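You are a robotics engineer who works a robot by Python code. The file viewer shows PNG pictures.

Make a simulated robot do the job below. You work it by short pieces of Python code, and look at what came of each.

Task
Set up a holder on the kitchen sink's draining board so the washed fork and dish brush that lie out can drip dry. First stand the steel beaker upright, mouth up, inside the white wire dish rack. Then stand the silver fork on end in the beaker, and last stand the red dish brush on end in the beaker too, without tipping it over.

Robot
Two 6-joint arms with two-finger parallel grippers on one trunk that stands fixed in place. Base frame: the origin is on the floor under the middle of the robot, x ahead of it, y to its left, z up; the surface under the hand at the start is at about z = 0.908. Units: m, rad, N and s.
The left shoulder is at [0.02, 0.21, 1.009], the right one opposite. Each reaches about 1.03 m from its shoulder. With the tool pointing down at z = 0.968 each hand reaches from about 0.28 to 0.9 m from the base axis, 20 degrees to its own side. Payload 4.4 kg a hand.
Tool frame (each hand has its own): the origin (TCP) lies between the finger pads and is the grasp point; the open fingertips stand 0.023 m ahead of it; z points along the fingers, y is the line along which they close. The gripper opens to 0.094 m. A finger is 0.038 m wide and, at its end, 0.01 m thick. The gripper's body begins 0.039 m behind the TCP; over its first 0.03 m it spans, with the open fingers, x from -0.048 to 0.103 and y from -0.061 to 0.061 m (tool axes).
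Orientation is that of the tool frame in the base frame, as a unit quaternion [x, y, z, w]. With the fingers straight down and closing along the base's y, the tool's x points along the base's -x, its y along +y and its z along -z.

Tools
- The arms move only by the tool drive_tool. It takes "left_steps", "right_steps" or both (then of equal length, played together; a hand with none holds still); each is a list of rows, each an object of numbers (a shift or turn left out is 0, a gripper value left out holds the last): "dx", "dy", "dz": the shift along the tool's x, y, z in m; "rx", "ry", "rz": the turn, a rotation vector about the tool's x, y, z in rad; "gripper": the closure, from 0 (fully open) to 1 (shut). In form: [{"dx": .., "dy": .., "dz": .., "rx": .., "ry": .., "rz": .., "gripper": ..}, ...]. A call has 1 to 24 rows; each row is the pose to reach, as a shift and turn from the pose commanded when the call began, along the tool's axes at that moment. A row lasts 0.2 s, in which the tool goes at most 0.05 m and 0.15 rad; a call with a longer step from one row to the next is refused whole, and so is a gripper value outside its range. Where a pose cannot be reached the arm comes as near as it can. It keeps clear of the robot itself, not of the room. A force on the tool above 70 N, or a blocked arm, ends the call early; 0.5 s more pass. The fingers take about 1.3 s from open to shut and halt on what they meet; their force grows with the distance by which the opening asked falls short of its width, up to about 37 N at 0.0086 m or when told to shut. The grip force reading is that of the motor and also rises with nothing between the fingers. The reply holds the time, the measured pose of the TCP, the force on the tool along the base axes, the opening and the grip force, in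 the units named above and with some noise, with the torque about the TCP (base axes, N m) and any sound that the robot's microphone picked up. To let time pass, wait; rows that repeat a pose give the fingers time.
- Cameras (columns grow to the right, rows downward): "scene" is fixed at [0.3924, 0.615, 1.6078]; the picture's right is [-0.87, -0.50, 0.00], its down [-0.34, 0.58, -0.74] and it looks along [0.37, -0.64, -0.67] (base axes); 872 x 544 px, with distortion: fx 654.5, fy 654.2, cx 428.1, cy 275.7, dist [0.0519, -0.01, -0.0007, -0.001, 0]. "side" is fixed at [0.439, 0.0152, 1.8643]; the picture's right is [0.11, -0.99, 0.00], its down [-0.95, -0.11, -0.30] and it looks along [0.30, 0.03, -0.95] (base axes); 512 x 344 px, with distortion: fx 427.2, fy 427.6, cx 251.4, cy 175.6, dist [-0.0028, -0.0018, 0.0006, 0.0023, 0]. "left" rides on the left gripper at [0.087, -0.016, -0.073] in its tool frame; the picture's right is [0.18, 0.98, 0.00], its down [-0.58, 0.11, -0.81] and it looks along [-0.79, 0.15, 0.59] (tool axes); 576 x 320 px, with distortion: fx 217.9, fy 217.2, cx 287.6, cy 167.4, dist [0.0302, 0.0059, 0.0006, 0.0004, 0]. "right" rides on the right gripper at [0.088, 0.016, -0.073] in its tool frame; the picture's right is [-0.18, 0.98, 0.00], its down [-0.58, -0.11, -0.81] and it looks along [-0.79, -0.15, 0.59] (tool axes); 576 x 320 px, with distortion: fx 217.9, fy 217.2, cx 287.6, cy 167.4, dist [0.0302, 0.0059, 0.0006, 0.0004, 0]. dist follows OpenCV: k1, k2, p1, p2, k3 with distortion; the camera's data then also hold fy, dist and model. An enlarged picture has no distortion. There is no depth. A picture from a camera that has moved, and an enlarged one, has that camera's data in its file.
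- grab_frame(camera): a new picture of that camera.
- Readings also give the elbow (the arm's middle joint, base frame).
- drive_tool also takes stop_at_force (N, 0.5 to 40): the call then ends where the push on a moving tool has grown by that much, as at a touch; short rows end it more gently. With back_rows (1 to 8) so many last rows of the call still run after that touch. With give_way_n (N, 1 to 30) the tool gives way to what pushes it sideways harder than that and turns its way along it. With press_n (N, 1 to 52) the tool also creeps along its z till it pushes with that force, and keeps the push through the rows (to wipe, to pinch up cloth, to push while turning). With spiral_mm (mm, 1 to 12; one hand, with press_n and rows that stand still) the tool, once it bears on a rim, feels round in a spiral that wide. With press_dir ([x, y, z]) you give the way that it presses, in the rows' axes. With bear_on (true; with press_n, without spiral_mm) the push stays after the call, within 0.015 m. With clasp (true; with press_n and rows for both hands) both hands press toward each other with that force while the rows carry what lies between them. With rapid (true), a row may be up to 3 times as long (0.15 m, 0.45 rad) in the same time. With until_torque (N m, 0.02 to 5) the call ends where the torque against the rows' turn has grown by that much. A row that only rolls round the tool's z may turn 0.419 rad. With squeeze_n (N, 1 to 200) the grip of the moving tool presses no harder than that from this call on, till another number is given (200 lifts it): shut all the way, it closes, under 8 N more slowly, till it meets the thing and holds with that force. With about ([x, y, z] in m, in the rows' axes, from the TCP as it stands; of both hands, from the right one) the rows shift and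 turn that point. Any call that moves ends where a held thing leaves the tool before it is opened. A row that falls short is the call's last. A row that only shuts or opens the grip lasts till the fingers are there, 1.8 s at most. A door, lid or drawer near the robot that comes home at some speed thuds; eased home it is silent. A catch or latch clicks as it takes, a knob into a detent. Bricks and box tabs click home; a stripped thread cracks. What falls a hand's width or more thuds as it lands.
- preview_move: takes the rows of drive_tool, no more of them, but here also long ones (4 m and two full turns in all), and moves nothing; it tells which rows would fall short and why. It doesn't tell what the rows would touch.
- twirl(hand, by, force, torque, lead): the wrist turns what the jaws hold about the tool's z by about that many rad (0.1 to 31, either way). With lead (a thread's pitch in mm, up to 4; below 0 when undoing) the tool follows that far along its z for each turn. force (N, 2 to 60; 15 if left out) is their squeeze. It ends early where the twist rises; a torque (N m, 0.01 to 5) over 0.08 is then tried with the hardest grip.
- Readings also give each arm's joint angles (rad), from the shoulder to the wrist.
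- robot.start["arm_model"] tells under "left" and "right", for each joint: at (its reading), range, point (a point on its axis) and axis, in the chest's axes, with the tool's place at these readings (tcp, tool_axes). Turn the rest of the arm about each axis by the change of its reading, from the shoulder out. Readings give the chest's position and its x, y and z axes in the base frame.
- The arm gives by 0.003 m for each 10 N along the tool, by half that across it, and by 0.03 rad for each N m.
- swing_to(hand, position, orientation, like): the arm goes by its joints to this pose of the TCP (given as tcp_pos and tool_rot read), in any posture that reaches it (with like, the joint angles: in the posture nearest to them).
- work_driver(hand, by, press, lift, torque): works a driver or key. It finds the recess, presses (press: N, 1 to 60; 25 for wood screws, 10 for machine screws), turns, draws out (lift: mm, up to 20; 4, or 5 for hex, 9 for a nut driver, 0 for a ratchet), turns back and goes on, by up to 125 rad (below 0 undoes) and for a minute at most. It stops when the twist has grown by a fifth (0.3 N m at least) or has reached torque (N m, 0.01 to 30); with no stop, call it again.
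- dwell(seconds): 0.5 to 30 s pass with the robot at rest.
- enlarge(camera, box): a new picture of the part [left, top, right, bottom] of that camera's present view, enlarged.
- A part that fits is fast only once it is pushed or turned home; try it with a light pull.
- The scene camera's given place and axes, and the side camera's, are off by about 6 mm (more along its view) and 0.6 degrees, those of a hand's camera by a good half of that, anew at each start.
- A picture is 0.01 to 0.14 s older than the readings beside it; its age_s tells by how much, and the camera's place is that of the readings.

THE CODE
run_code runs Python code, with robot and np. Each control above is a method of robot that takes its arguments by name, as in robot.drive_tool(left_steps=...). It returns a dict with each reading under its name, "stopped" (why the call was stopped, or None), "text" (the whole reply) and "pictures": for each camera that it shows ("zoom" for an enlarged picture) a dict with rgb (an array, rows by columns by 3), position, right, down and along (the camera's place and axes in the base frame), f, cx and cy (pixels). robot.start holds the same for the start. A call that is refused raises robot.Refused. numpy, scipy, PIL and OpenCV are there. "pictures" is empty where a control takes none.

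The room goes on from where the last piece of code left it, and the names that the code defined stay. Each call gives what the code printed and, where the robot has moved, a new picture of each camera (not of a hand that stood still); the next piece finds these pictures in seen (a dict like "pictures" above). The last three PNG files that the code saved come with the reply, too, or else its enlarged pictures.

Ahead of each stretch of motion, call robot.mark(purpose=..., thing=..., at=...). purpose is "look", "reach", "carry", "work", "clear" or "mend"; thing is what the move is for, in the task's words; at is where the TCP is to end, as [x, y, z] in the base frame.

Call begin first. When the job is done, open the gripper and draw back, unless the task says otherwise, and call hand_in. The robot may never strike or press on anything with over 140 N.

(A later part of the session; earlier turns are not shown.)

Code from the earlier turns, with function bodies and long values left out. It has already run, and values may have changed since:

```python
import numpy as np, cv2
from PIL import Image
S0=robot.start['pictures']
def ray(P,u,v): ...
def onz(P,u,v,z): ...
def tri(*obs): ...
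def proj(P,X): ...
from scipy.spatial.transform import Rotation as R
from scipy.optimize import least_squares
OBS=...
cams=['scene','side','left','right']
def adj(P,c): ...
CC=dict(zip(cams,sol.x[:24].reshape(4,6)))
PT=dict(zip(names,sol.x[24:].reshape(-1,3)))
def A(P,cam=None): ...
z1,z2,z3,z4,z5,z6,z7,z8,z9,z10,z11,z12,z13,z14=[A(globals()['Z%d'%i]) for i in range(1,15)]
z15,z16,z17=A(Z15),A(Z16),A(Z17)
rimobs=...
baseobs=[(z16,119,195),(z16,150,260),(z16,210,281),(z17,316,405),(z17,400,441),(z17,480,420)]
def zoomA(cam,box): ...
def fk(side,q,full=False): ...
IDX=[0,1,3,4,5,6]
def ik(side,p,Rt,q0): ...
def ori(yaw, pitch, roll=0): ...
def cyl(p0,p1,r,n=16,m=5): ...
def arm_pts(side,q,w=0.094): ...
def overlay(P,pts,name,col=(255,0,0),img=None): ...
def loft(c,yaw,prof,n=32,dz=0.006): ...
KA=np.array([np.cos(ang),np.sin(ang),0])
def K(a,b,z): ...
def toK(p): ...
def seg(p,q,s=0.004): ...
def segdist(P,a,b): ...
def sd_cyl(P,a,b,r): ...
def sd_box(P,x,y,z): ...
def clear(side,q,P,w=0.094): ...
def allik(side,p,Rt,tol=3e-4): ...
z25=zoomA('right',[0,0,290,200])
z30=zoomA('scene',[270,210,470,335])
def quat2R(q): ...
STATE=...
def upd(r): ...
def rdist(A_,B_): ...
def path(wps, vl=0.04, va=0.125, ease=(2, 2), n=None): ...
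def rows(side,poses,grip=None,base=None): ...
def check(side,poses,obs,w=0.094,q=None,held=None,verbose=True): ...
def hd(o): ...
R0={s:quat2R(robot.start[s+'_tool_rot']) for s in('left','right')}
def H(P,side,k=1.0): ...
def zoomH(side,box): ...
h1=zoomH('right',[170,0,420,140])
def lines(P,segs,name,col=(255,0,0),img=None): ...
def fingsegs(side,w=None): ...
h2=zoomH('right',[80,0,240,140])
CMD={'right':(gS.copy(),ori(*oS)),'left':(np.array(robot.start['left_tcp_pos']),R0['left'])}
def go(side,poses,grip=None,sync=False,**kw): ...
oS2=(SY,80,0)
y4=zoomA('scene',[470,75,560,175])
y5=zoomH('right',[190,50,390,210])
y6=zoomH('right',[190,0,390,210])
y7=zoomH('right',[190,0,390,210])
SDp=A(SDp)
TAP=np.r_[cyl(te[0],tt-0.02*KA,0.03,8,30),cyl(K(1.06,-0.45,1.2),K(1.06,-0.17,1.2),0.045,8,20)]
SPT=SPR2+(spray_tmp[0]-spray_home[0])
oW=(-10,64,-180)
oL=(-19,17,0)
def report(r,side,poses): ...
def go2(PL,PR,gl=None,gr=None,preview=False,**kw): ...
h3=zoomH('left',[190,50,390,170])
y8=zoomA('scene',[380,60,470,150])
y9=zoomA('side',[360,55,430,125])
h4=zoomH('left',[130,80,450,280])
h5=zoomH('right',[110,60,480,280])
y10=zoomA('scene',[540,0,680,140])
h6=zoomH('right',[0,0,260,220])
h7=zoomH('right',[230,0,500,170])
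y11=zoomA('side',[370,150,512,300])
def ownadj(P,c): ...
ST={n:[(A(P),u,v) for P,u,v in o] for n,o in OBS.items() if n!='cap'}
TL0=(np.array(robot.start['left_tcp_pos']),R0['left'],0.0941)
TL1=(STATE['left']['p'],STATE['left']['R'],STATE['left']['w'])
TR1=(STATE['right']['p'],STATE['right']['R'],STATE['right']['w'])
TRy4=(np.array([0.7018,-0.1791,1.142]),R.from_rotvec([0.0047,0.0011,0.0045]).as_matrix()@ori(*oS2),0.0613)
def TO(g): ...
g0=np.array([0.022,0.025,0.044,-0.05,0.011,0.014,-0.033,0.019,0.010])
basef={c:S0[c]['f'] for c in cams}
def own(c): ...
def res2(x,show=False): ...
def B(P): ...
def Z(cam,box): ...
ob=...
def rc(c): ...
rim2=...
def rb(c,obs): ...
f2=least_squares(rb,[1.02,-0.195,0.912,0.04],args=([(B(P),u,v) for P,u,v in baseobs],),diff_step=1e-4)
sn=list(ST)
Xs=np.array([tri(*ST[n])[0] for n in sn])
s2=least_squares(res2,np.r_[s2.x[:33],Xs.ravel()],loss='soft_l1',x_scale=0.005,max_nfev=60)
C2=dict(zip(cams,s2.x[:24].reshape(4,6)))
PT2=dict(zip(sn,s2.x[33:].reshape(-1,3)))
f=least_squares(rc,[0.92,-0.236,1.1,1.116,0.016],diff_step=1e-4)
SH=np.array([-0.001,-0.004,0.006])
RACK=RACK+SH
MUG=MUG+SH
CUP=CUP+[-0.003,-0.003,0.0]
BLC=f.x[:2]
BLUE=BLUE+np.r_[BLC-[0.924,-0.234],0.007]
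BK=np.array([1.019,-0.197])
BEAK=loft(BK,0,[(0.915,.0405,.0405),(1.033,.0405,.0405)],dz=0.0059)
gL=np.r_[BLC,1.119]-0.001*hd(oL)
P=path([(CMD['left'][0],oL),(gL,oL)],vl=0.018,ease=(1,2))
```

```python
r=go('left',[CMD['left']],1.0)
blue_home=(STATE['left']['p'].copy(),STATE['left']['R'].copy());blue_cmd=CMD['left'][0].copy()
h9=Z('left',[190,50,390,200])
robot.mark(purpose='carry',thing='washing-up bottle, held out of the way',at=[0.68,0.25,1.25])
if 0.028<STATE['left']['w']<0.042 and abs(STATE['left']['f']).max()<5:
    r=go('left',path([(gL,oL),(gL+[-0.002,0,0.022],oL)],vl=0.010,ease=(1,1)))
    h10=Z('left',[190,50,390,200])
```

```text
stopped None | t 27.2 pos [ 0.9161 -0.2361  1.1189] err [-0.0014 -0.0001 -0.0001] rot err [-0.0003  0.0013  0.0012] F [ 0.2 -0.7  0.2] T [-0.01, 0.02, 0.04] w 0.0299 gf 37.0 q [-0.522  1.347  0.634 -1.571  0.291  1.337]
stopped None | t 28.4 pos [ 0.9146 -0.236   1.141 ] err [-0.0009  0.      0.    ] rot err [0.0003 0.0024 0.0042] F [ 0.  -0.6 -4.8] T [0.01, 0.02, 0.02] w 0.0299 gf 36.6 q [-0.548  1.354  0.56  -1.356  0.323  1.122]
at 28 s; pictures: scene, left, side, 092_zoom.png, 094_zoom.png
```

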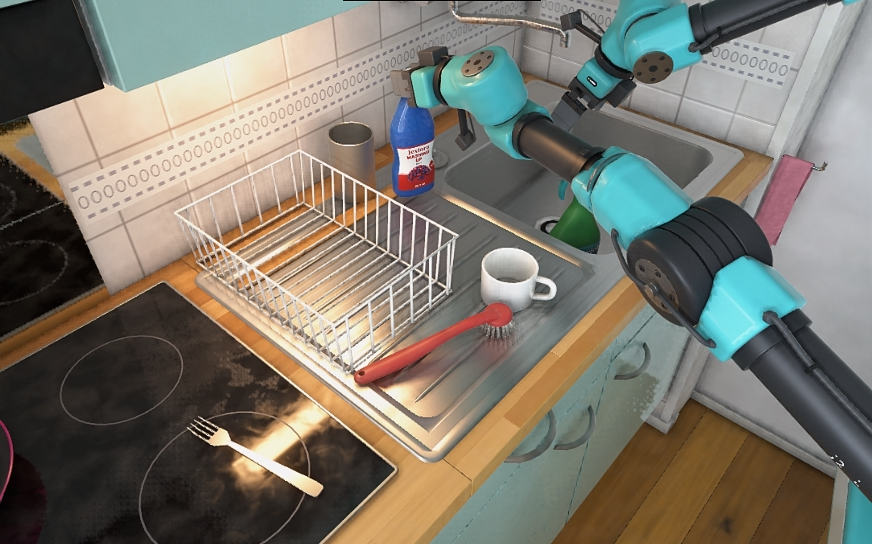

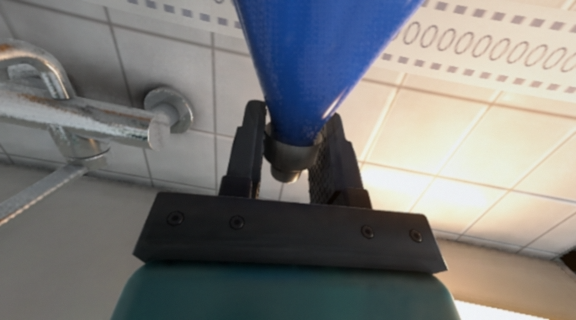

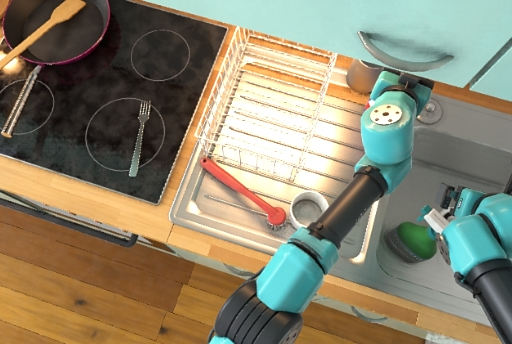

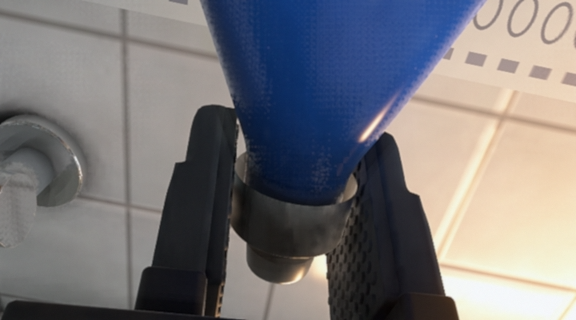

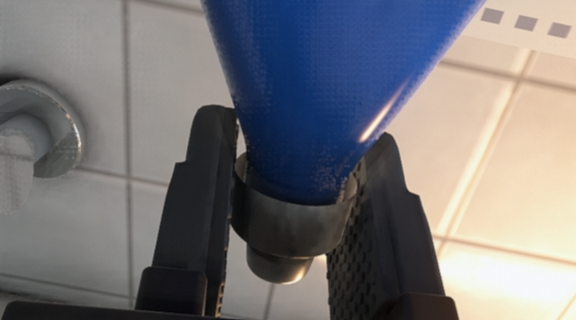

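```python
z30b=B(z30)
WA=[toK(onz(z30b,*uv,0.919))[0] for uv in[(233,14),(278,42),(323,70),(370,99),(417,126),(466,155),(515,183),(565,215),(617,245),(670,277),(724,310),(775,342)]];print(np.round(WA,4))
print([np.round(toK(PT2[k]),4) for k in('NLt','NRt','FRt','NRb')])
_clear=clear
def clear(side,q,P,w=0.094):
    c=_clear(side,q,P,w);p,Rt,pts,axs=fk(side,q,True)
    e=float((segdist(P,pts[3],pts[4]+0.06*axs[4])-0.058).min())
    return c if c[0]<=e else (round(e,3),'fore1')
hL=np.array([0.68,0.27,1.25]);oH=(36,17,0)
p0=CMD['left'][0]
WL=[(p0,oL),(p0+[-0.06,0.02,0.05],(-14,17,0)),(np.array([0.75,-0.10,1.245]),(3,17,0)),(np.array([0.69,0.10,1.255]),(22,17,0)),(hL,oH)]
PLb=path(WL,vl=0.034,ease=(3,3));print(len(PLb))
heldB=(BLUE-blue_home[0])@blue_home[1]
qsL=check('left',PLb,{'rack':RACK,'cup':CUP,'mug':MUG,'beak':BEAK},0.03,held=heldB[::3])
oB=(-7,30,-180);gB=np.r_[BK,1.028]-0.010*hd(oB);zB=ori(*oB)[:,2];preB=gB-0.075*zB
PRb=path([(CMD['right'][0],oW),(np.array([0.80,-0.25,1.115]),(-13,48,-180)),(np.array([0.90,-0.188,1.088]),(-9,34,-180)),(preB,oB)],vl=0.036);print(len(PRb))
qsR=check('right',PRb+path([(preB,oB),(gB,oB)],vl=0.02),{'rack':RACK,'cup':CUP,'mug':MUG,'beak':BEAK,'tap':TAP,'spray':SPT})
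for a in(WA[6],WA[5],WA[7]):
  for b in(0.21,0.235):
    for yaw in(-20,-14,-8):
        o=(yaw,30,-180);q,e=ik('right',K(a,b,1.033)-0.01*hd(o),ori(*o),[-0.35,1.05,0,1.3,-1.9,0.7,-1.2])
        print(round(a,3),b,yaw,np.round(q[IDX],2),round(e,4),clear('right',q,RACK),clear('right',q,MUG))
```

```text
[1.0265 0.9988 0.9719 0.9445 0.9187 0.8921 0.8665 0.8396 0.8136 0.7872
 0.7609 0.7363]
[array([0.7323, 0.329 , 1.0181]), array([0.7305, 0.0905, 1.0191]), array([1.081 , 0.0884, 1.02  ]), array([0.7317, 0.0992, 0.914 ])]
22
0 [ 0.909 -0.235  1.147] [-0.54  1.31  0.64 -1.5   0.31  1.27] err 0.0000 dq 0.15
1 [ 0.897 -0.232  1.158] [-0.54  1.24  0.77 -1.68  0.32  1.46] err 0.0000 dq 0.19
2 [ 0.879 -0.226  1.173] [-0.54  1.16  0.9  -1.82  0.36  1.62] err 0.0000 dq 0.16
3 [ 0.854 -0.215  1.192] [-0.55  1.07  1.05 -1.92  0.43  1.75] err 0.0000 dq 0.15
4 [ 0.829 -0.199  1.207] [-0.56  0.99  1.18 -1.97  0.5   1.83] err 0.0000 dq 0.13
5 [ 0.807 -0.178  1.22 ] [-0.57  0.91  1.29 -1.99  0.58  1.88] err 0.0000 dq 0.11
6 [ 0.786 -0.155  1.231] [-0.58  0.84  1.39 -1.99  0.65  1.92] err 0.0000 dq 0.10
7 [ 0.767 -0.129  1.239] [-0.58  0.78  1.49 -1.99  0.71  1.95] err 0.0000 dq 0.09
8 [ 0.75  -0.101  1.245] [-0.58  0.72  1.57 -1.98  0.78  1.98] err 0.0000 dq 0.08
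9 [ 0.737 -0.071  1.248] [-0.56  0.67  1.64 -1.98  0.83  2.01] err 0.0000 dq 0.07
10 [ 0.724 -0.04   1.25 ] [-0.55  0.62  1.71 -1.98  0.87  2.03] err 0.0000 dq 0.07
11 [ 0.713 -0.009  1.252] [-0.53  0.57  1.77 -1.98  0.91  2.05] err 0.0000 dq 0.06
12 [0.704 0.023 1.253] [-0.5   0.53  1.82 -1.98  0.94  2.07] err 0.0000 dq 0.05
13 [0.697 0.055 1.254] [-0.47  0.49  1.86 -1.98  0.96  2.08] err 0.0000 dq 0.04
14 [0.691 0.088 1.255] [-0.44  0.46  1.89 -1.98  0.98  2.09] err 0.0000 dq 0.03
15 [0.688 0.121 1.255] [-0.4   0.43  1.92 -1.98  0.99  2.1 ] err 0.0000 dq 0.04
16 [0.685 0.154 1.255] [-0.36  0.4   1.94 -1.98  1.01  2.1 ] err 0.0000 dq 0.04
17 [0.683 0.187 1.254] [-0.32  0.38  1.95 -1.99  1.01  2.1 ] err 0.0000 dq 0.04
18 [0.681 0.22  1.253] [-0.27  0.36  1.96 -1.99  1.02  2.11] err 0.0000 dq 0.05
19 [0.68  0.245 1.251] [-0.24  0.35  1.96 -2.    1.02  2.11] err 0.0000 dq 0.04
20 [0.68  0.262 1.251] [-0.21  0.34  1.96 -2.    1.02  2.11] err 0.0000 dq 0.02
21 [0.68 0.27 1.25] [-0.2   0.34  1.96 -2.01  1.01  2.11] err 0.0000 dq 0.01
{'rack': (0.124, 'block', 1), 'cup': (0.062, 'body', 6), 'mug': (0.119, 'block', 0), 'beak': (0.101, 'fing', 0), 'held-rack': (0.016, '', 8), 'held-cup': (0.096, '', 8), 'held-mug': (0.053, '', 9), 'held-beak': (0.038, '', 0)}
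12
0 [ 0.682 -0.357  1.103] [-0.02  0.41  1.74 -0.74  0.63 -2.49] err 0.0000 dq 0.04
1 [ 0.698 -0.34   1.107] [-0.05  0.44  1.73 -0.79  0.62 -2.41] err 0.0000 dq 0.08
2 [ 0.722 -0.316  1.112] [-0.08  0.47  1.7  -0.89  0.6  -2.29] err 0.0000 dq 0.12
3 [ 0.747 -0.293  1.114] [-0.11  0.52  1.66 -0.99  0.58 -2.17] err 0.0000 dq 0.12
4 [ 0.774 -0.27   1.115] [-0.13  0.57  1.62 -1.1   0.56 -2.05] err 0.0000 dq 0.11
5 [ 0.801 -0.249  1.115] [-0.14  0.62  1.57 -1.22  0.54 -1.94] err 0.0000 dq 0.12
6 [ 0.827 -0.228  1.112] [-0.15  0.68  1.53 -1.35  0.52 -1.83] err 0.0000 dq 0.13
7 [ 0.854 -0.207  1.105] [-0.15  0.74  1.47 -1.5   0.49 -1.7 ] err 0.0000 dq 0.15
8 [ 0.883 -0.191  1.094] [-0.14  0.81  1.4  -1.66  0.45 -1.59] err 0.0000 dq 0.15
9 [ 0.914 -0.188  1.082] [-0.11  0.88  1.3  -1.77  0.41 -1.52] err 0.0000 dq 0.11
10 [ 0.935 -0.188  1.071] [-0.1   0.94  1.22 -1.81  0.38 -1.51] err 0.0000 dq 0.08
11 [ 0.945 -0.188  1.066] [-0.09  0.97  1.18 -1.83  0.37 -1.5 ] err 0.0000 dq 0.04
12 [ 0.95  -0.189  1.062] [-0.09  0.98  1.16 -1.8   0.36 -1.53] err 0.0000 dq 0.03
13 [ 0.961 -0.19   1.056] [-0.09  1.02  1.1  -1.74  0.36 -1.59] err 0.0000 dq 0.06
14 [ 0.977 -0.192  1.047] [-0.09  1.07  1.   -1.63  0.35 -1.71] err 0.0000 dq 0.12
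15 [ 0.993 -0.194  1.037] [-0.1   1.14  0.88 -1.48  0.36 -1.87] err 0.0000 dq 0.16
16 [ 1.004 -0.195  1.031] [-0.1   1.2   0.76 -1.34  0.38 -2.02] err 0.0000 dq 0.15
17 [ 1.009 -0.196  1.028] [-0.11  1.23  0.69 -1.24  0.39 -2.12] err 0.0000 dq 0.10
{'rack': (0.021, 'fing', 16), 'cup': (0.063, 'wrist', 5), 'mug': (0.085, 'fore1', 17), 'beak': (0.007, 'fing', 15), 'tap': (0.091, 'fing', 0), 'spray': (0.068, 'fing', 0)}
0.866 0.21 -20 [-0.41  1.11  1.2  -1.72  0.84 -1.26] 0.0 (0.024, 'body') (0.099, 'block')
0.866 0.21 -14 [-0.38  1.08  1.25 -1.8   0.74 -1.24] 0.0 (0.025, 'body') (0.081, 'block')
0.866 0.21 -8 [-0.36  1.05  1.3  -1.89  0.64 -1.23] 0.0 (0.025, 'body') (0.067, 'block')
0.866 0.235 -20 [-0.43  1.16  1.11 -1.67  0.85 -1.31] 0.0 (0.024, 'body') (0.121, 'block')
0.866 0.235 -14 [-0.41  1.13  1.18 -1.75  0.75 -1.3 ] 0.0 (0.025, 'body') (0.105, 'block')
0.866 0.235 -8 [-0.39  1.09  1.23 -1.83  0.65 -1.28] 0.0 (0.025, 'body') (0.087, 'block')
0.892 0.21 -20 [-0.39  1.17  1.06 -1.66  0.82 -1.36] 0.0 (0.016, 'block') (0.103, 'block')
0.892 0.21 -14 [-0.37  1.13  1.13 -1.74  0.72 -1.35] 0.0 (0.016, 'block') (0.088, 'block')
0.892 0.21 -8 [-0.35  1.1   1.18 -1.81  0.61 -1.33] 0.0 (0.014, 'block') (0.073, 'block')
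0.892 0.235 -20 [-0.42  1.23  0.96 -1.6   0.84 -1.42] 0.0 (0.015, 'block') (0.118, 'fore1')
0.892 0.235 -14 [-0.4   1.18  1.04 -1.67  0.74 -1.41] 0.0 (0.016, 'block') (0.106, 'block')
0.892 0.235 -8 [-0.38  1.15  1.1  -1.74  0.63 -1.4 ] 0.0 (0.014, 'block') (0.094, 'block')
0.84 0.21 -20 [-0.42  1.06  1.32 -1.77  0.86 -1.17] 0.0 (0.01, 'body') (0.096, 'block')
0.84 0.21 -14 [-0.4   1.03  1.37 -1.86  0.77 -1.16] 0.0 (0.012, 'body') (0.079, 'block')
0.84 0.21 -8 [-0.37  1.01  1.4  -1.95  0.67 -1.14] 0.0 (0.011, 'body') (0.064, 'block')
0.84 0.235 -20 [-0.45  1.11  1.24 -1.72  0.87 -1.22] 0.0 (0.011, 'body') (0.121, 'block')
0.84 0.235 -14 [-0.43  1.07  1.3  -1.8   0.78 -1.2 ] 0.0 (0.012, 'body') (0.101, 'block')
0.84 0.235 -8 [-0.4   1.05  1.34 -1.89  0.68 -1.19] 0.0 (0.011, 'body') (0.084, 'block')
at 28 s; pictures: none, as the robot has not moved
```

```python
WL=[(p0,oL),(p0+[-0.06,0.015,0.06],(-14,17,0)),(np.array([0.755,-0.115,1.26]),(3,17,0)),(np.array([0.69,0.10,1.265]),(22,17,0)),(hL,oH)]
PLb=path(WL,vl=0.034,ease=(3,3));print(len(PLb))
check('left',PLb,{'rack':RACK,'cup':CUP,'mug':MUG,'beak':BEAK},0.03,held=heldB[::3],verbose=False)
PRb2=[CMD['right']]*(24-len(PRb))+PRb
t=go2(PLb,PRb2,preview=True)
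if 'every row is in reach' in t:
    r=go2(PLb,PRb2)
    robot.mark(purpose='reach',thing='steel beaker',at=[float(x) for x in gB])
```

```text
22
{'rack': (0.131, 'block', 1), 'cup': (0.046, 'body', 6), 'mug': (0.121, 'block', 0), 'beak': (0.101, 'fing', 0), 'held-rack': (0.032, '', 8), 'held-cup': (0.081, '', 8), 'held-mug': (0.067, '', 9), 'held-beak': (0.038, '', 0)}
every row is in reach
stopped None t 33.6
left pos [0.6813 0.2701 1.2519] err [0.0013 0.0001 0.0019] rot err [ 0.003  -0.0002  0.0035] F [ 0.4  0.3 -6.3] T [-0.01, -0.01, 0.02] w 0.0299 gf 36.5 q [-0.206  0.337  1.951 -1.997  1.019  2.1  ]
right pos [ 0.9412 -0.1885  1.0662] err [-0.0034 -0.0006  0.0007] rot err [-0.0027 -0.0046 -0.0017] F [ 0.4 -0.4 -0.7] T [-0.01, 0.02, 0.01] w 0.0938 gf 0.1 q [-0.087  0.955  1.203 -1.866  0.37  -1.47 ]
at 34 s; pictures: scene, right, left, side
```

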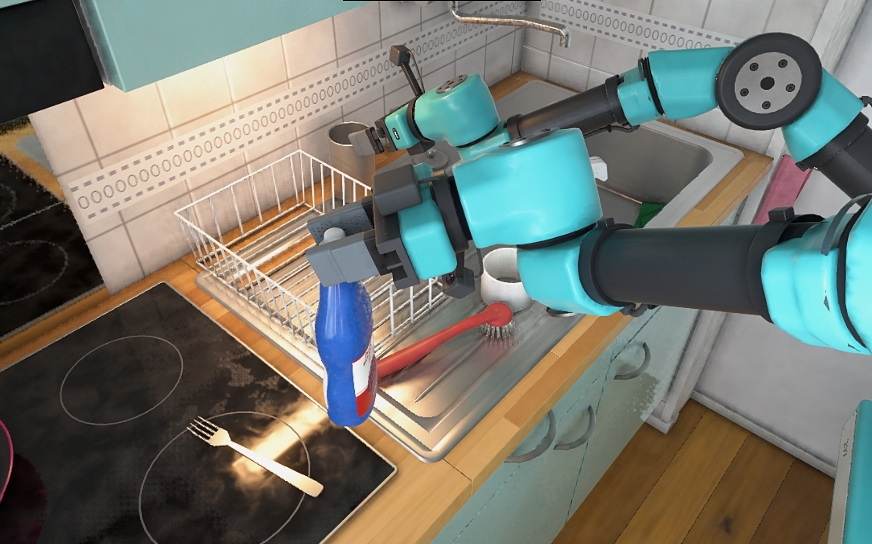

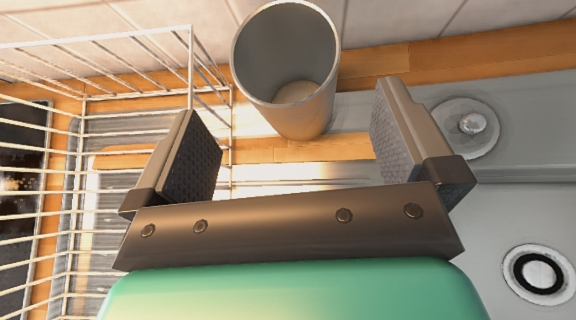

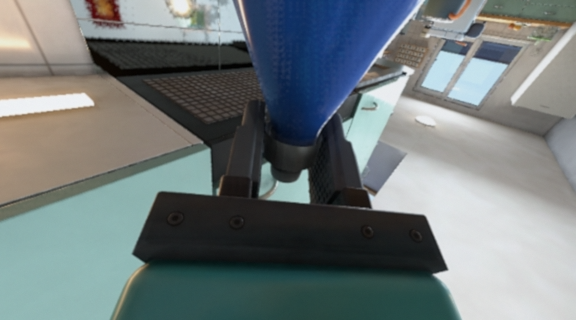

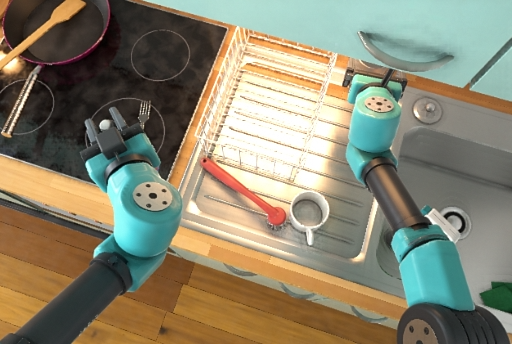

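```python
h11=Z('right',[190,0,390,150])
im=lines(h11,fingsegs('right'),None)
overlay(h11,cyl(np.r_[BK,0.915],np.r_[BK,1.033],0.0405,72,2),'o1.png',img=im)
h12=Z('right',[0,0,260,320])
im=lines(h12,[(K(a,0.1,0.919),K(a,0.32,0.919)) for a in WA[:8]],'o2.png')
Image.fromarray(h11['rgb']).save('o3.png')
```

```text
at 34 s; pictures: o1.png, o2.png, o3.png
```

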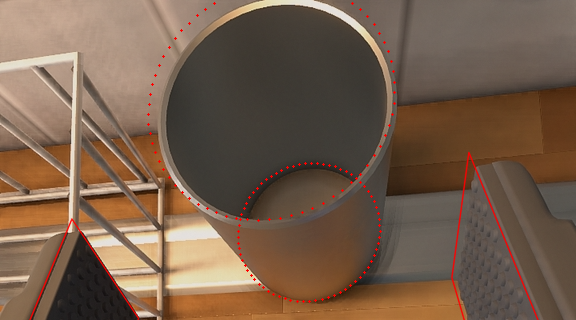

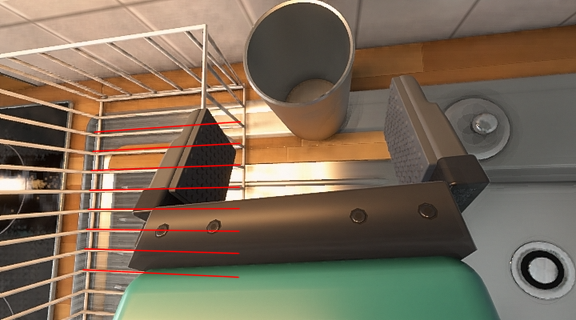

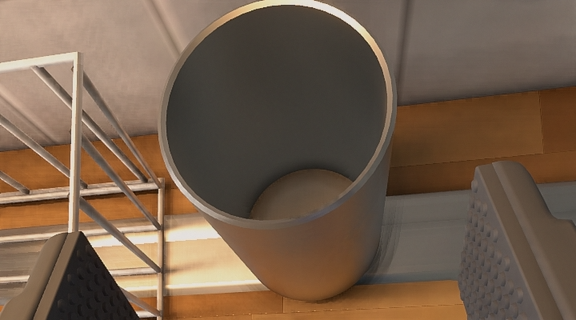

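```python
ro=[(h11,160,118),(h11,176,63),(h11,215,19),(h11,335,8),(h11,380,45),(h11,397,97),(h11,381,163),(h11,335,211),(h11,268,229),(h11,200,208),(h11,170,170)]
for z in(1.028,1.033):
    f=least_squares(lambda c:[np.linalg.norm(onz(P,u,v,z)[:2]-c[:2])-c[2] for P,u,v in ro],[1.02,-0.197,0.04]);print(z,f.x,np.abs(f.fun).max())
rim2=[(B(P),u,v) for P,u,v in rimobs]
f=least_squares(rb,[1.02,-0.195,1.032,0.04],args=(ro*2+rim2,),diff_step=1e-4);print('rim',f.x,np.round(f.fun,4))
s=STATE['right']
print('in tool frame',s['R'].T@(f.x[:3]-s['p']))
# finger edges as seen, in the tool frame
def toolplane(P,uv,ax,val,side='right'):
    s=STATE[side];o,d=ray(P,*uv);o=s['R'].T@(o-s['p']);d=s['R'].T@d;return o+d*(val-o[ax])/d[ax]
print([toolplane(h11,uv,0,0.019) for uv in[(78,232),(477,167)]],[toolplane(h11,uv,0,-0.019) for uv in[(459,283),(140,320)]])
```

```text
1.028 [ 1.0175 -0.1981  0.0405] 0.0011353214362914976
1.033 [ 1.0141 -0.1983  0.0391] 0.001096320749692535
rim [ 1.016  -0.198   1.0321  0.0396] [0.0012 0.0009 0.0004 0.0011 0.0007 0.0001 0.0011 0.0017 0.001  0.0003
 0.0008 0.0012 0.0009 0.0004 0.0011 0.0007 0.0001 0.0011 0.0017 0.001
 0.0003 0.0008 0.0039 0.0028 0.0031 0.0007 0.0005 0.0011 0.0026 0.0003
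 0.0008 0.0031 0.0027 0.0001 0.0001 0.0005 0.0005]
in tool frame [0.0078 0.0001 0.0824]
[array([ 0.019 , -0.0435,  0.0171]), array([0.019 , 0.0473, 0.0172])] [array([-0.019 ,  0.0484,  0.0204]), array([-0.019, -0.046,  0.022])]
at 34 s; pictures: none, as the robot has not moved
```

```python
BK=np.array([1.0165,-0.198]);BEAK=loft(BK,0,[(0.913,.04,.04),(1.031,.04,.04)],dz=0.0059)
gB=np.r_[BK,1.026]-0.009*hd(oB)-0.0008*ori(*oB)[:,1]
P=path([(STATE['right']['p'],oB),(gB,oB)],vl=0.018,ease=(1,3))
check('right',P,{'beak':BEAK,'rack':RACK},verbose=False)
r=go('right',P,sync=True)
h13=Z('right',[100,30,490,250])
```

```text
{'beak': (0.006, 'fing', 4), 'rack': (0.021, 'fing', 6)}
stopped None | t 35.5 pos [ 1.0069 -0.1961  1.0257] err [-0.0008  0.     -0.0003] rot err [ 0.004  -0.0005 -0.0049] F [-0.3 -0.6 -0.8] T [0.01, -0.03, 0.01] w 0.0938 gf 0.1 q [-0.105  1.223  0.716 -1.278  0.384 -2.082]
at 36 s; pictures: scene, right, side, 102_zoom.png
```

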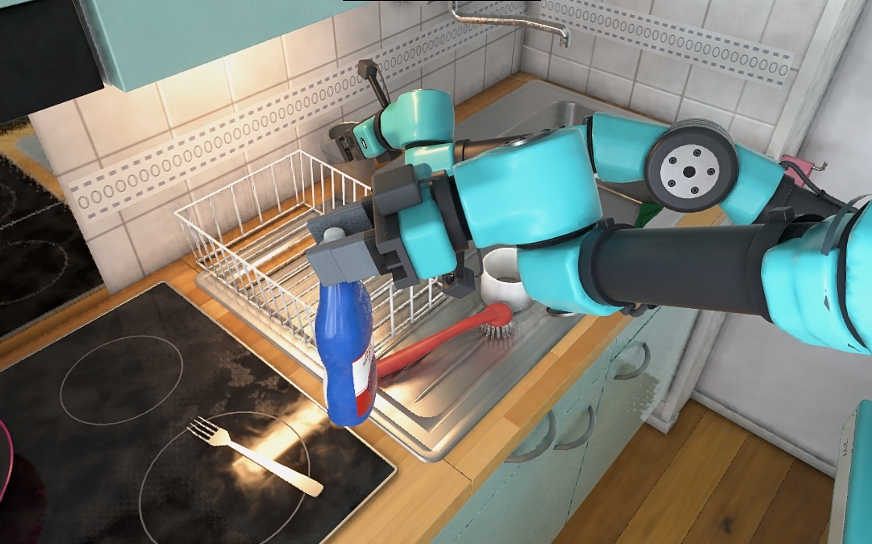

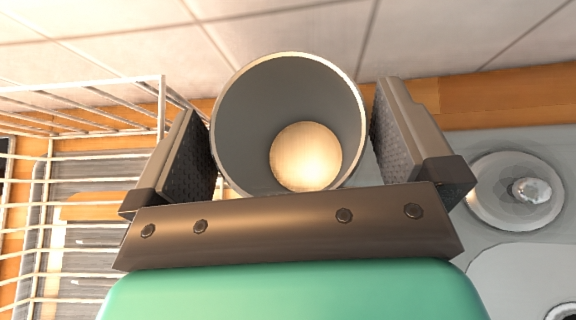

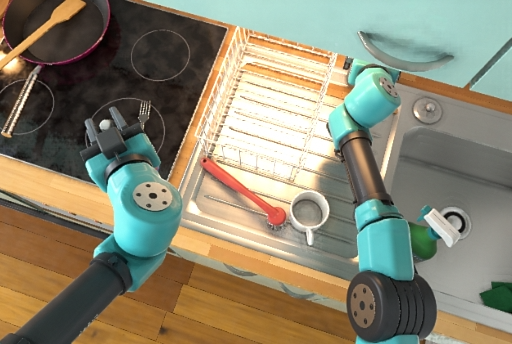

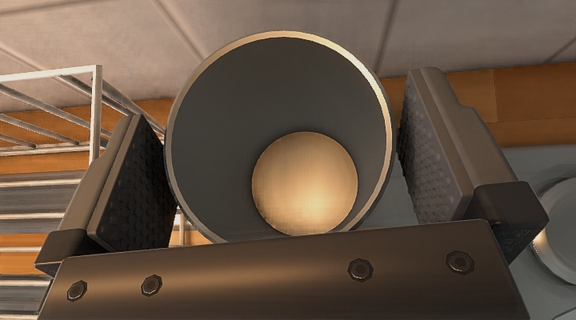

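```python
ro2=[(h13,165,145),(h13,185,85),(h13,230,44),(h13,288,31),(h13,350,54),(h13,390,105),(h13,396,150),(h13,378,198),(h13,185,215)]
f=least_squares(rb,[1.0165,-0.198,1.031,0.04],args=(ro+ro2,),diff_step=1e-4);print('rim',f.x,np.abs(f.fun).max())
ahead=(f.x[:3]-STATE['right']['p'])@hd(oB);print('centre ahead of TCP',ahead,'side',(f.x[:3]-STATE['right']['p'])@STATE['right']['R'][:,1])
if 0.003<ahead<0.015:
    BKfit=f.x.copy()
    r=go('right',[CMD['right']],1.0)
    beak_grasp=(STATE['right']['p'].copy(),STATE['right']['R'].copy())
    h14=Z('right',[100,30,490,250])
    robot.mark(purpose='carry',thing='steel beaker',at=[float(x) for x in K(0.8665,0.215,1.032)-0.01*hd(oB)])
    if 0.074<STATE['right']['w']<0.084 and abs(STATE['right']['f']).max()<6:
        r=go('right',path([(gB,oB),(gB+[-0.003,0,0.02],oB)],vl=0.010,ease=(1,1)))
        h15=Z('right',[100,30,490,250])
```

```text
rim [ 1.0184 -0.1981  1.0267  0.0408] 0.0008182034275099665
centre ahead of TCP 0.011666789762478086 side 0.0004823816676008296
stopped None | t 36.6 pos [ 1.007  -0.1962  1.0258] err [-0.0007 -0.0001 -0.0002] rot err [0.0043 0.0004 0.0068] F [-0.4  0.1 -0.1] T [0.02, 0.0, 0.03] w 0.0794 gf 36.4 q [-0.105  1.223  0.714 -1.267  0.377 -2.094]
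stopped None | t 38.0 pos [ 1.0057 -0.195   1.0459] err [ 0.001   0.0011 -0.0001] rot err [0.0053 0.0004 0.0051] F [-0.2 -0.2 -1.3] T [0.01, -0.04, -0.03] w 0.0794 gf 36.6 q [-0.117  1.203  0.705 -1.204  0.4   -2.157]
at 38 s; pictures: scene, right, side, 105_zoom.png, 107_zoom.png
```

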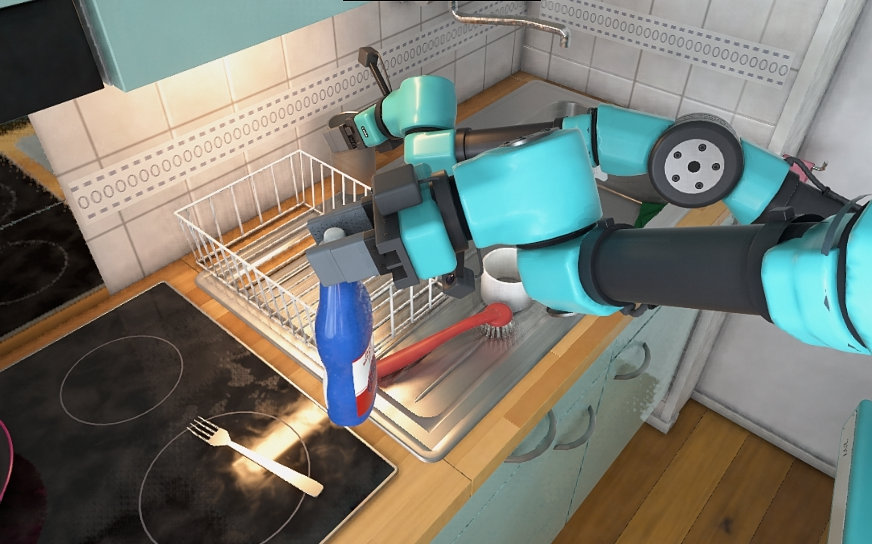

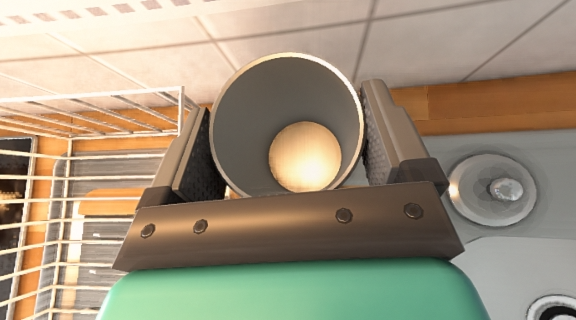

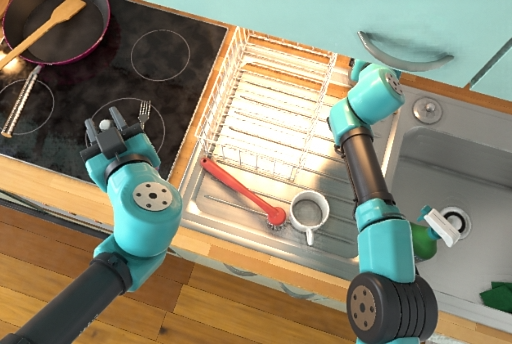

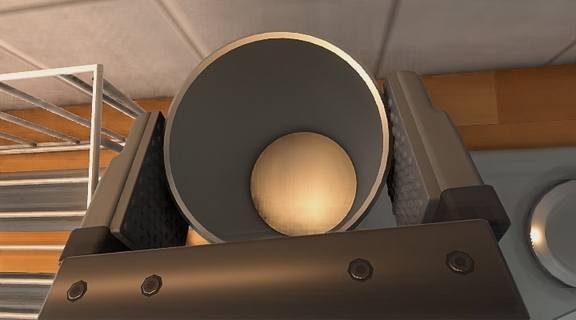

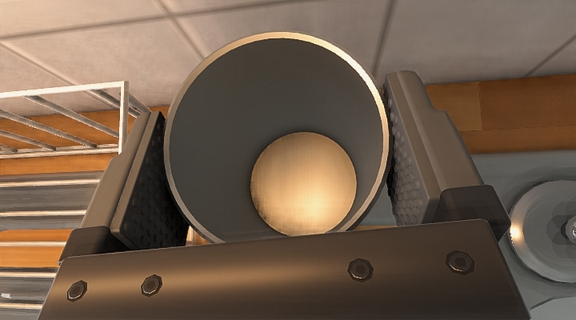

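```python
BEAK=loft(BKfit[:2],0,[(0.911,.0405,.0405),(1.029,.0405,.0405)],dz=0.0059)
heldK=(BEAK-beak_grasp[0])@beak_grasp[1]
BT=K(WA[6],0.212,0)
tB=BT-0.0117*hd(oB)+[0,0,1.034]
p0=CMD['right'][0]
PRc=path([(p0,oB),(np.array([0.975,-0.185,1.135]),oB),(np.array([0.935,-0.11,1.168]),oB),(tB+[0.006,-0.035,0.125],oB),(tB+[0,0,0.08],oB),(tB+[0,0,0.02],oB)],vl=0.032,ease=(2,3));print(len(PRc))
LEFTP=np.concatenate(list(arm_pts('left',STATE['left']['q'],0.03).values())+[heldB@STATE['left']['R'].T+STATE['left']['p']])
check('right',PRc,{'rack':RACK,'cup':CUP,'mug':MUG,'left':LEFTP},0.08,held=heldK[::2])
t=robot.preview_move(right_steps=rows('right',PRc+[(tB,ori(*oB))],None,CMD['right']))['text'];print(t)
```

```text
17
0 [ 1.003 -0.196  1.056] [-0.12  1.19  0.72 -1.22  0.41 -2.15] err 0.0000 dq 0.01
1 [ 0.998 -0.195  1.075] [-0.13  1.16  0.73 -1.19  0.42 -2.18] err 0.0000 dq 0.03
2 [ 0.99  -0.192  1.104] [-0.15  1.12  0.76 -1.16  0.45 -2.2 ] err 0.0000 dq 0.04
3 [ 0.978 -0.187  1.13 ] [-0.17  1.06  0.81 -1.17  0.46 -2.18] err 0.0000 dq 0.06
4 [ 0.963 -0.17   1.15 ] [-0.2   1.01  0.9  -1.24  0.47 -2.09] err 0.0000 dq 0.09
5 [ 0.951 -0.145  1.161] [-0.23  0.98  0.96 -1.3   0.49 -2.02] err 0.0000 dq 0.08
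6 [ 0.939 -0.119  1.167] [-0.26  0.96  1.01 -1.36  0.51 -1.94] err 0.0000 dq 0.08
7 [ 0.926 -0.092  1.168] [-0.29  0.94  1.07 -1.43  0.53 -1.84] err 0.0000 dq 0.10
8 [ 0.913 -0.065  1.167] [-0.32  0.93  1.13 -1.49  0.56 -1.76] err 0.0000 dq 0.08
9 [ 0.9   -0.038  1.165] [-0.35  0.92  1.17 -1.53  0.58 -1.69] err 0.0000 dq 0.07
10 [ 0.889 -0.011  1.161] [-0.38  0.93  1.19 -1.56  0.61 -1.63] err 0.0000 dq 0.05
11 [0.883 0.016 1.151] [-0.41  0.95  1.2  -1.58  0.63 -1.59] err 0.0000 dq 0.05
12 [0.88  0.034 1.128] [-0.42  0.98  1.21 -1.64  0.64 -1.51] err 0.0000 dq 0.08
13 [0.88  0.038 1.099] [-0.4   1.    1.25 -1.72  0.63 -1.42] err 0.0000 dq 0.09
14 [0.88  0.038 1.076] [-0.39  1.01  1.27 -1.79  0.63 -1.35] err 0.0000 dq 0.07
15 [0.88  0.038 1.061] [-0.38  1.02  1.29 -1.83  0.63 -1.3 ] err 0.0000 dq 0.04
16 [0.88  0.038 1.054] [-0.37  1.03  1.29 -1.85  0.63 -1.28] err 0.0000 dq 0.02
{'rack': (0.033, 'fing', 0), 'cup': (0.033, 'wrist', 6), 'mug': (0.082, 'block', 16), 'left': (0.093, 'block', 12), 'held-rack': (0.026, '', 5), 'held-cup': (0.182, '', 6), 'held-mug': (0.18, '', 10), 'held-left': (0.236, '', 13)}
every row is in reach
at 38 s; pictures: scene, side
```

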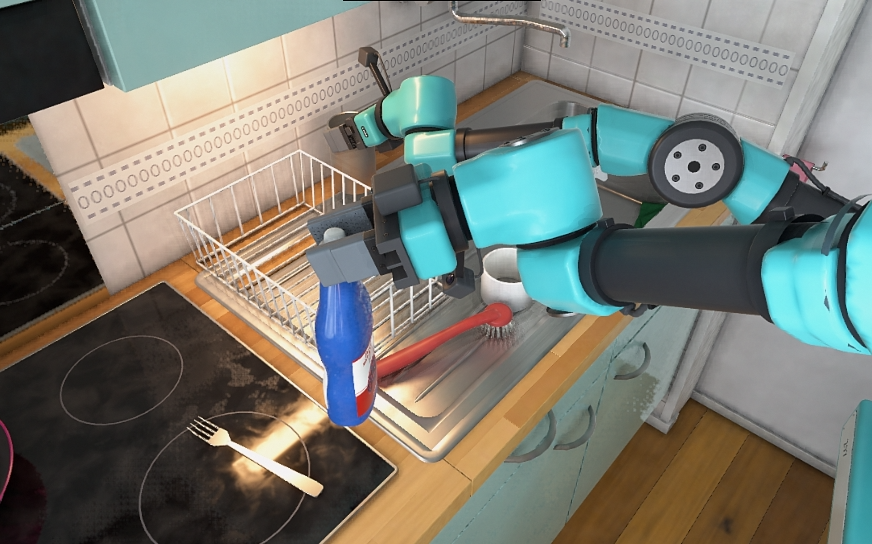

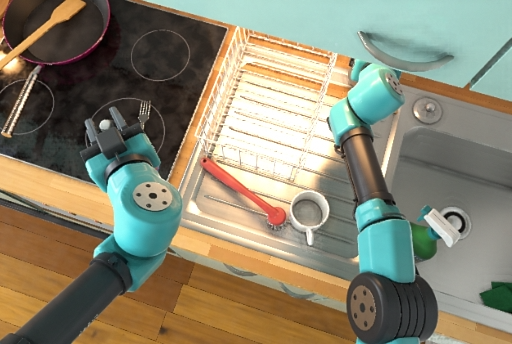

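```python
r=go('right',PRc)
h16=Z('right',[0,0,576,320])
im=lines(h16,[(K(a,0.1,0.919),K(a,0.15,0.919)) for a in WA[:9]]+[(K(a,0.28,0.919),K(a,0.32,0.919)) for a in WA[:9]],None)
Image.fromarray(im).resize((1152,640),Image.LANCZOS).save('o1.png')
```

```text
stopped None | t 41.8 pos [0.8807 0.0372 1.0563] err [ 0.0011 -0.0008  0.0023] rot err [0.0053 0.0004 0.0051] F [ 0.4  0.9 -1.1] T [0.04, 0.04, -0.03] w 0.0794 gf 36.8 q [-0.368  1.021  1.297 -1.852  0.616 -1.283]
at 42 s; pictures: scene, right, side, o1.png
```

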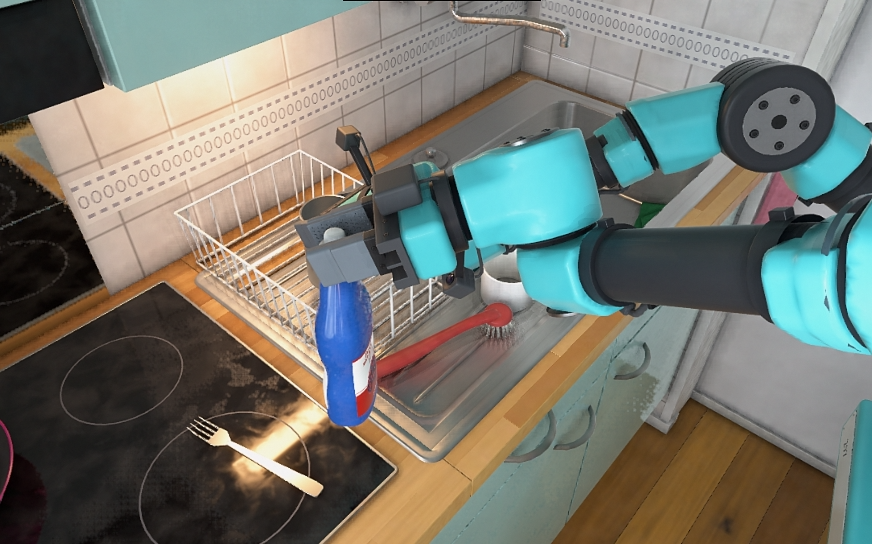

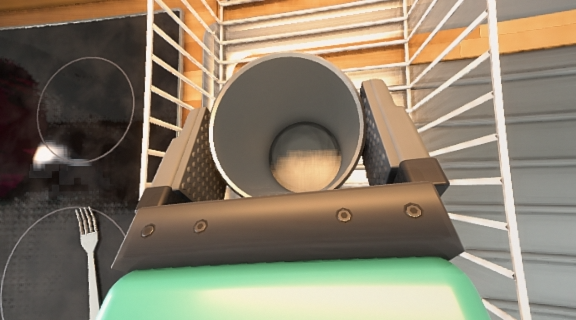

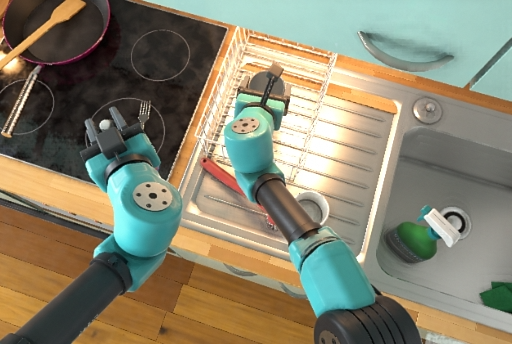

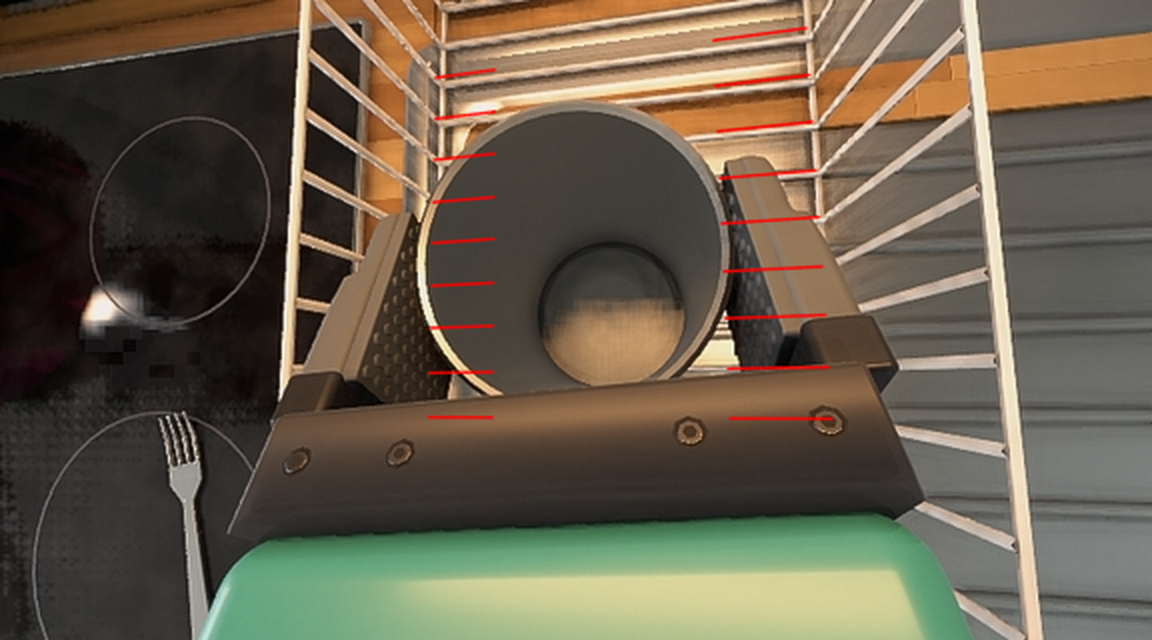

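```python
h17=Z('right',[30,170,150,320])
p,Rc=CMD['right']
p=p-0.003*KA
r=go('right',[(p+[0,0,-0.0035*i],Rc) for i in range(1,11)],stop_at_force=2.5)
```

```text
stopped stopped in row 8 (right hand): the force on the tool changed by as much as was asked; the commanded pose now lies on the row's line, as far along as the tool got | t 44.0 pos [0.8781 0.0381 1.0317] err [ 0.0014 -0.0005  0.0127] rot err [0.0054 0.0021 0.005 ] F [0.9 1.  0.6] T [0.04, 0.01, 0.01] w 0.0794 gf 37.1 q [-0.356  1.04   1.318 -1.916  0.62  -1.213]
  > stopped in row 8 (right hand): the force on the tool changed by as much as was asked; the commanded pose now lies on the row's line, as far along as the tool got
at 44 s; pictures: scene, right, side, 114_zoom.png
```

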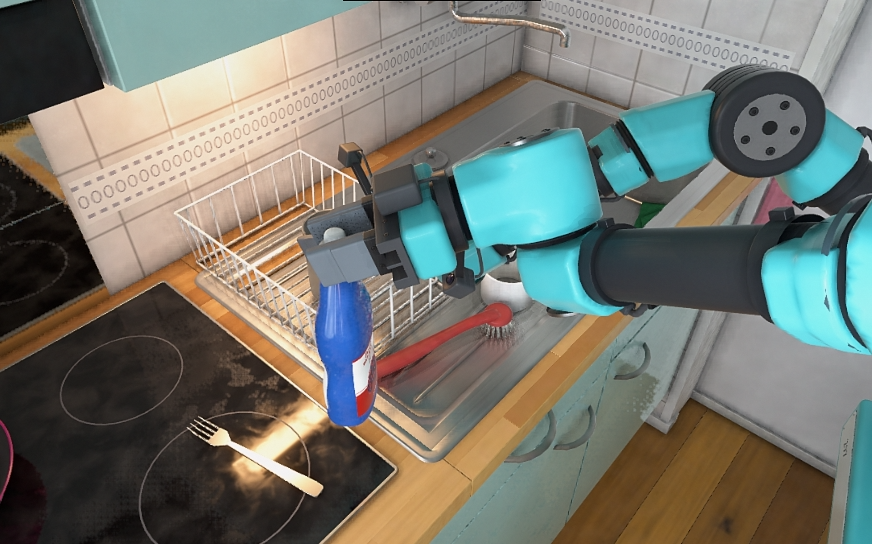

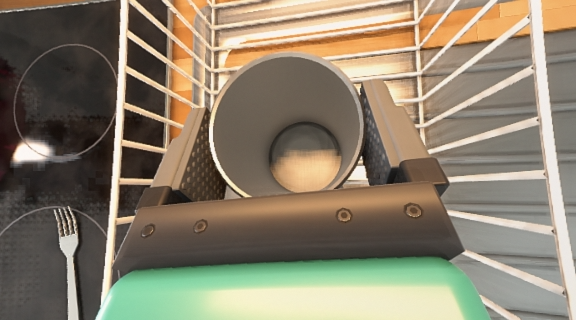

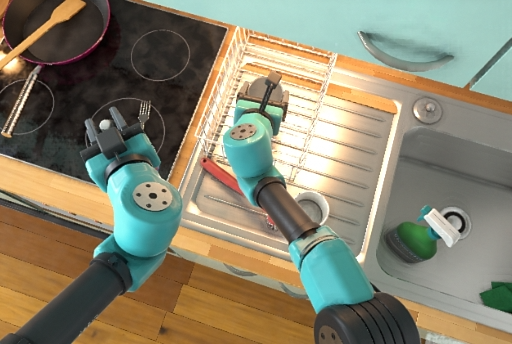

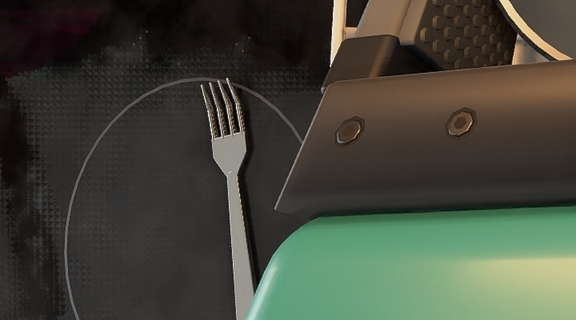

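```python
p,Rc=CMD['right']
beak_set=(STATE['right']['p'].copy(),STATE['right']['R'].copy())
robot.mark(purpose='clear',thing='steel beaker',at=[0.825,0.045,1.085])
r=go('right',[(p,Rc)],0.0)
h18=Z('right',[100,30,490,250])
P=path([(p,oB),(p-0.035*zB+[0,0,0.008],oB),(p-0.07*zB+[0,0,0.022],oB)],vl=0.022,ease=(2,1))
check('right',P,{'rack':RACK,'mug':MUG},verbose=False)
r=go('right',P)
h19=Z('right',[170,0,410,170])
```

```text
stopped None | t 44.5 pos [0.8781 0.0382 1.0316] err [ 0.      0.0001 -0.0001] rot err [0. 0. 0.] F [-1.   0.5 -0.2] T [0.03, 0.0, -0.02] w 0.0941 gf 0.0 q [-0.356  1.04   1.318 -1.916  0.62  -1.213]
{'rack': (0.023, 'body', 0), 'mug': (0.066, 'block', 0)}
stopped None | t 46.1 pos [0.818  0.0453 1.09  ] err [ 0.0001 -0.0002  0.0013] rot err [-0.0015 -0.0019 -0.0034] F [-0.1  0.  -1. ] T [0.01, -0.04, 0.0] w 0.0941 gf 0.0 q [-0.424  0.887  1.513 -1.899  0.689 -1.175]
at 46 s; pictures: scene, right, side, 118_zoom.png, 120_zoom.png
```

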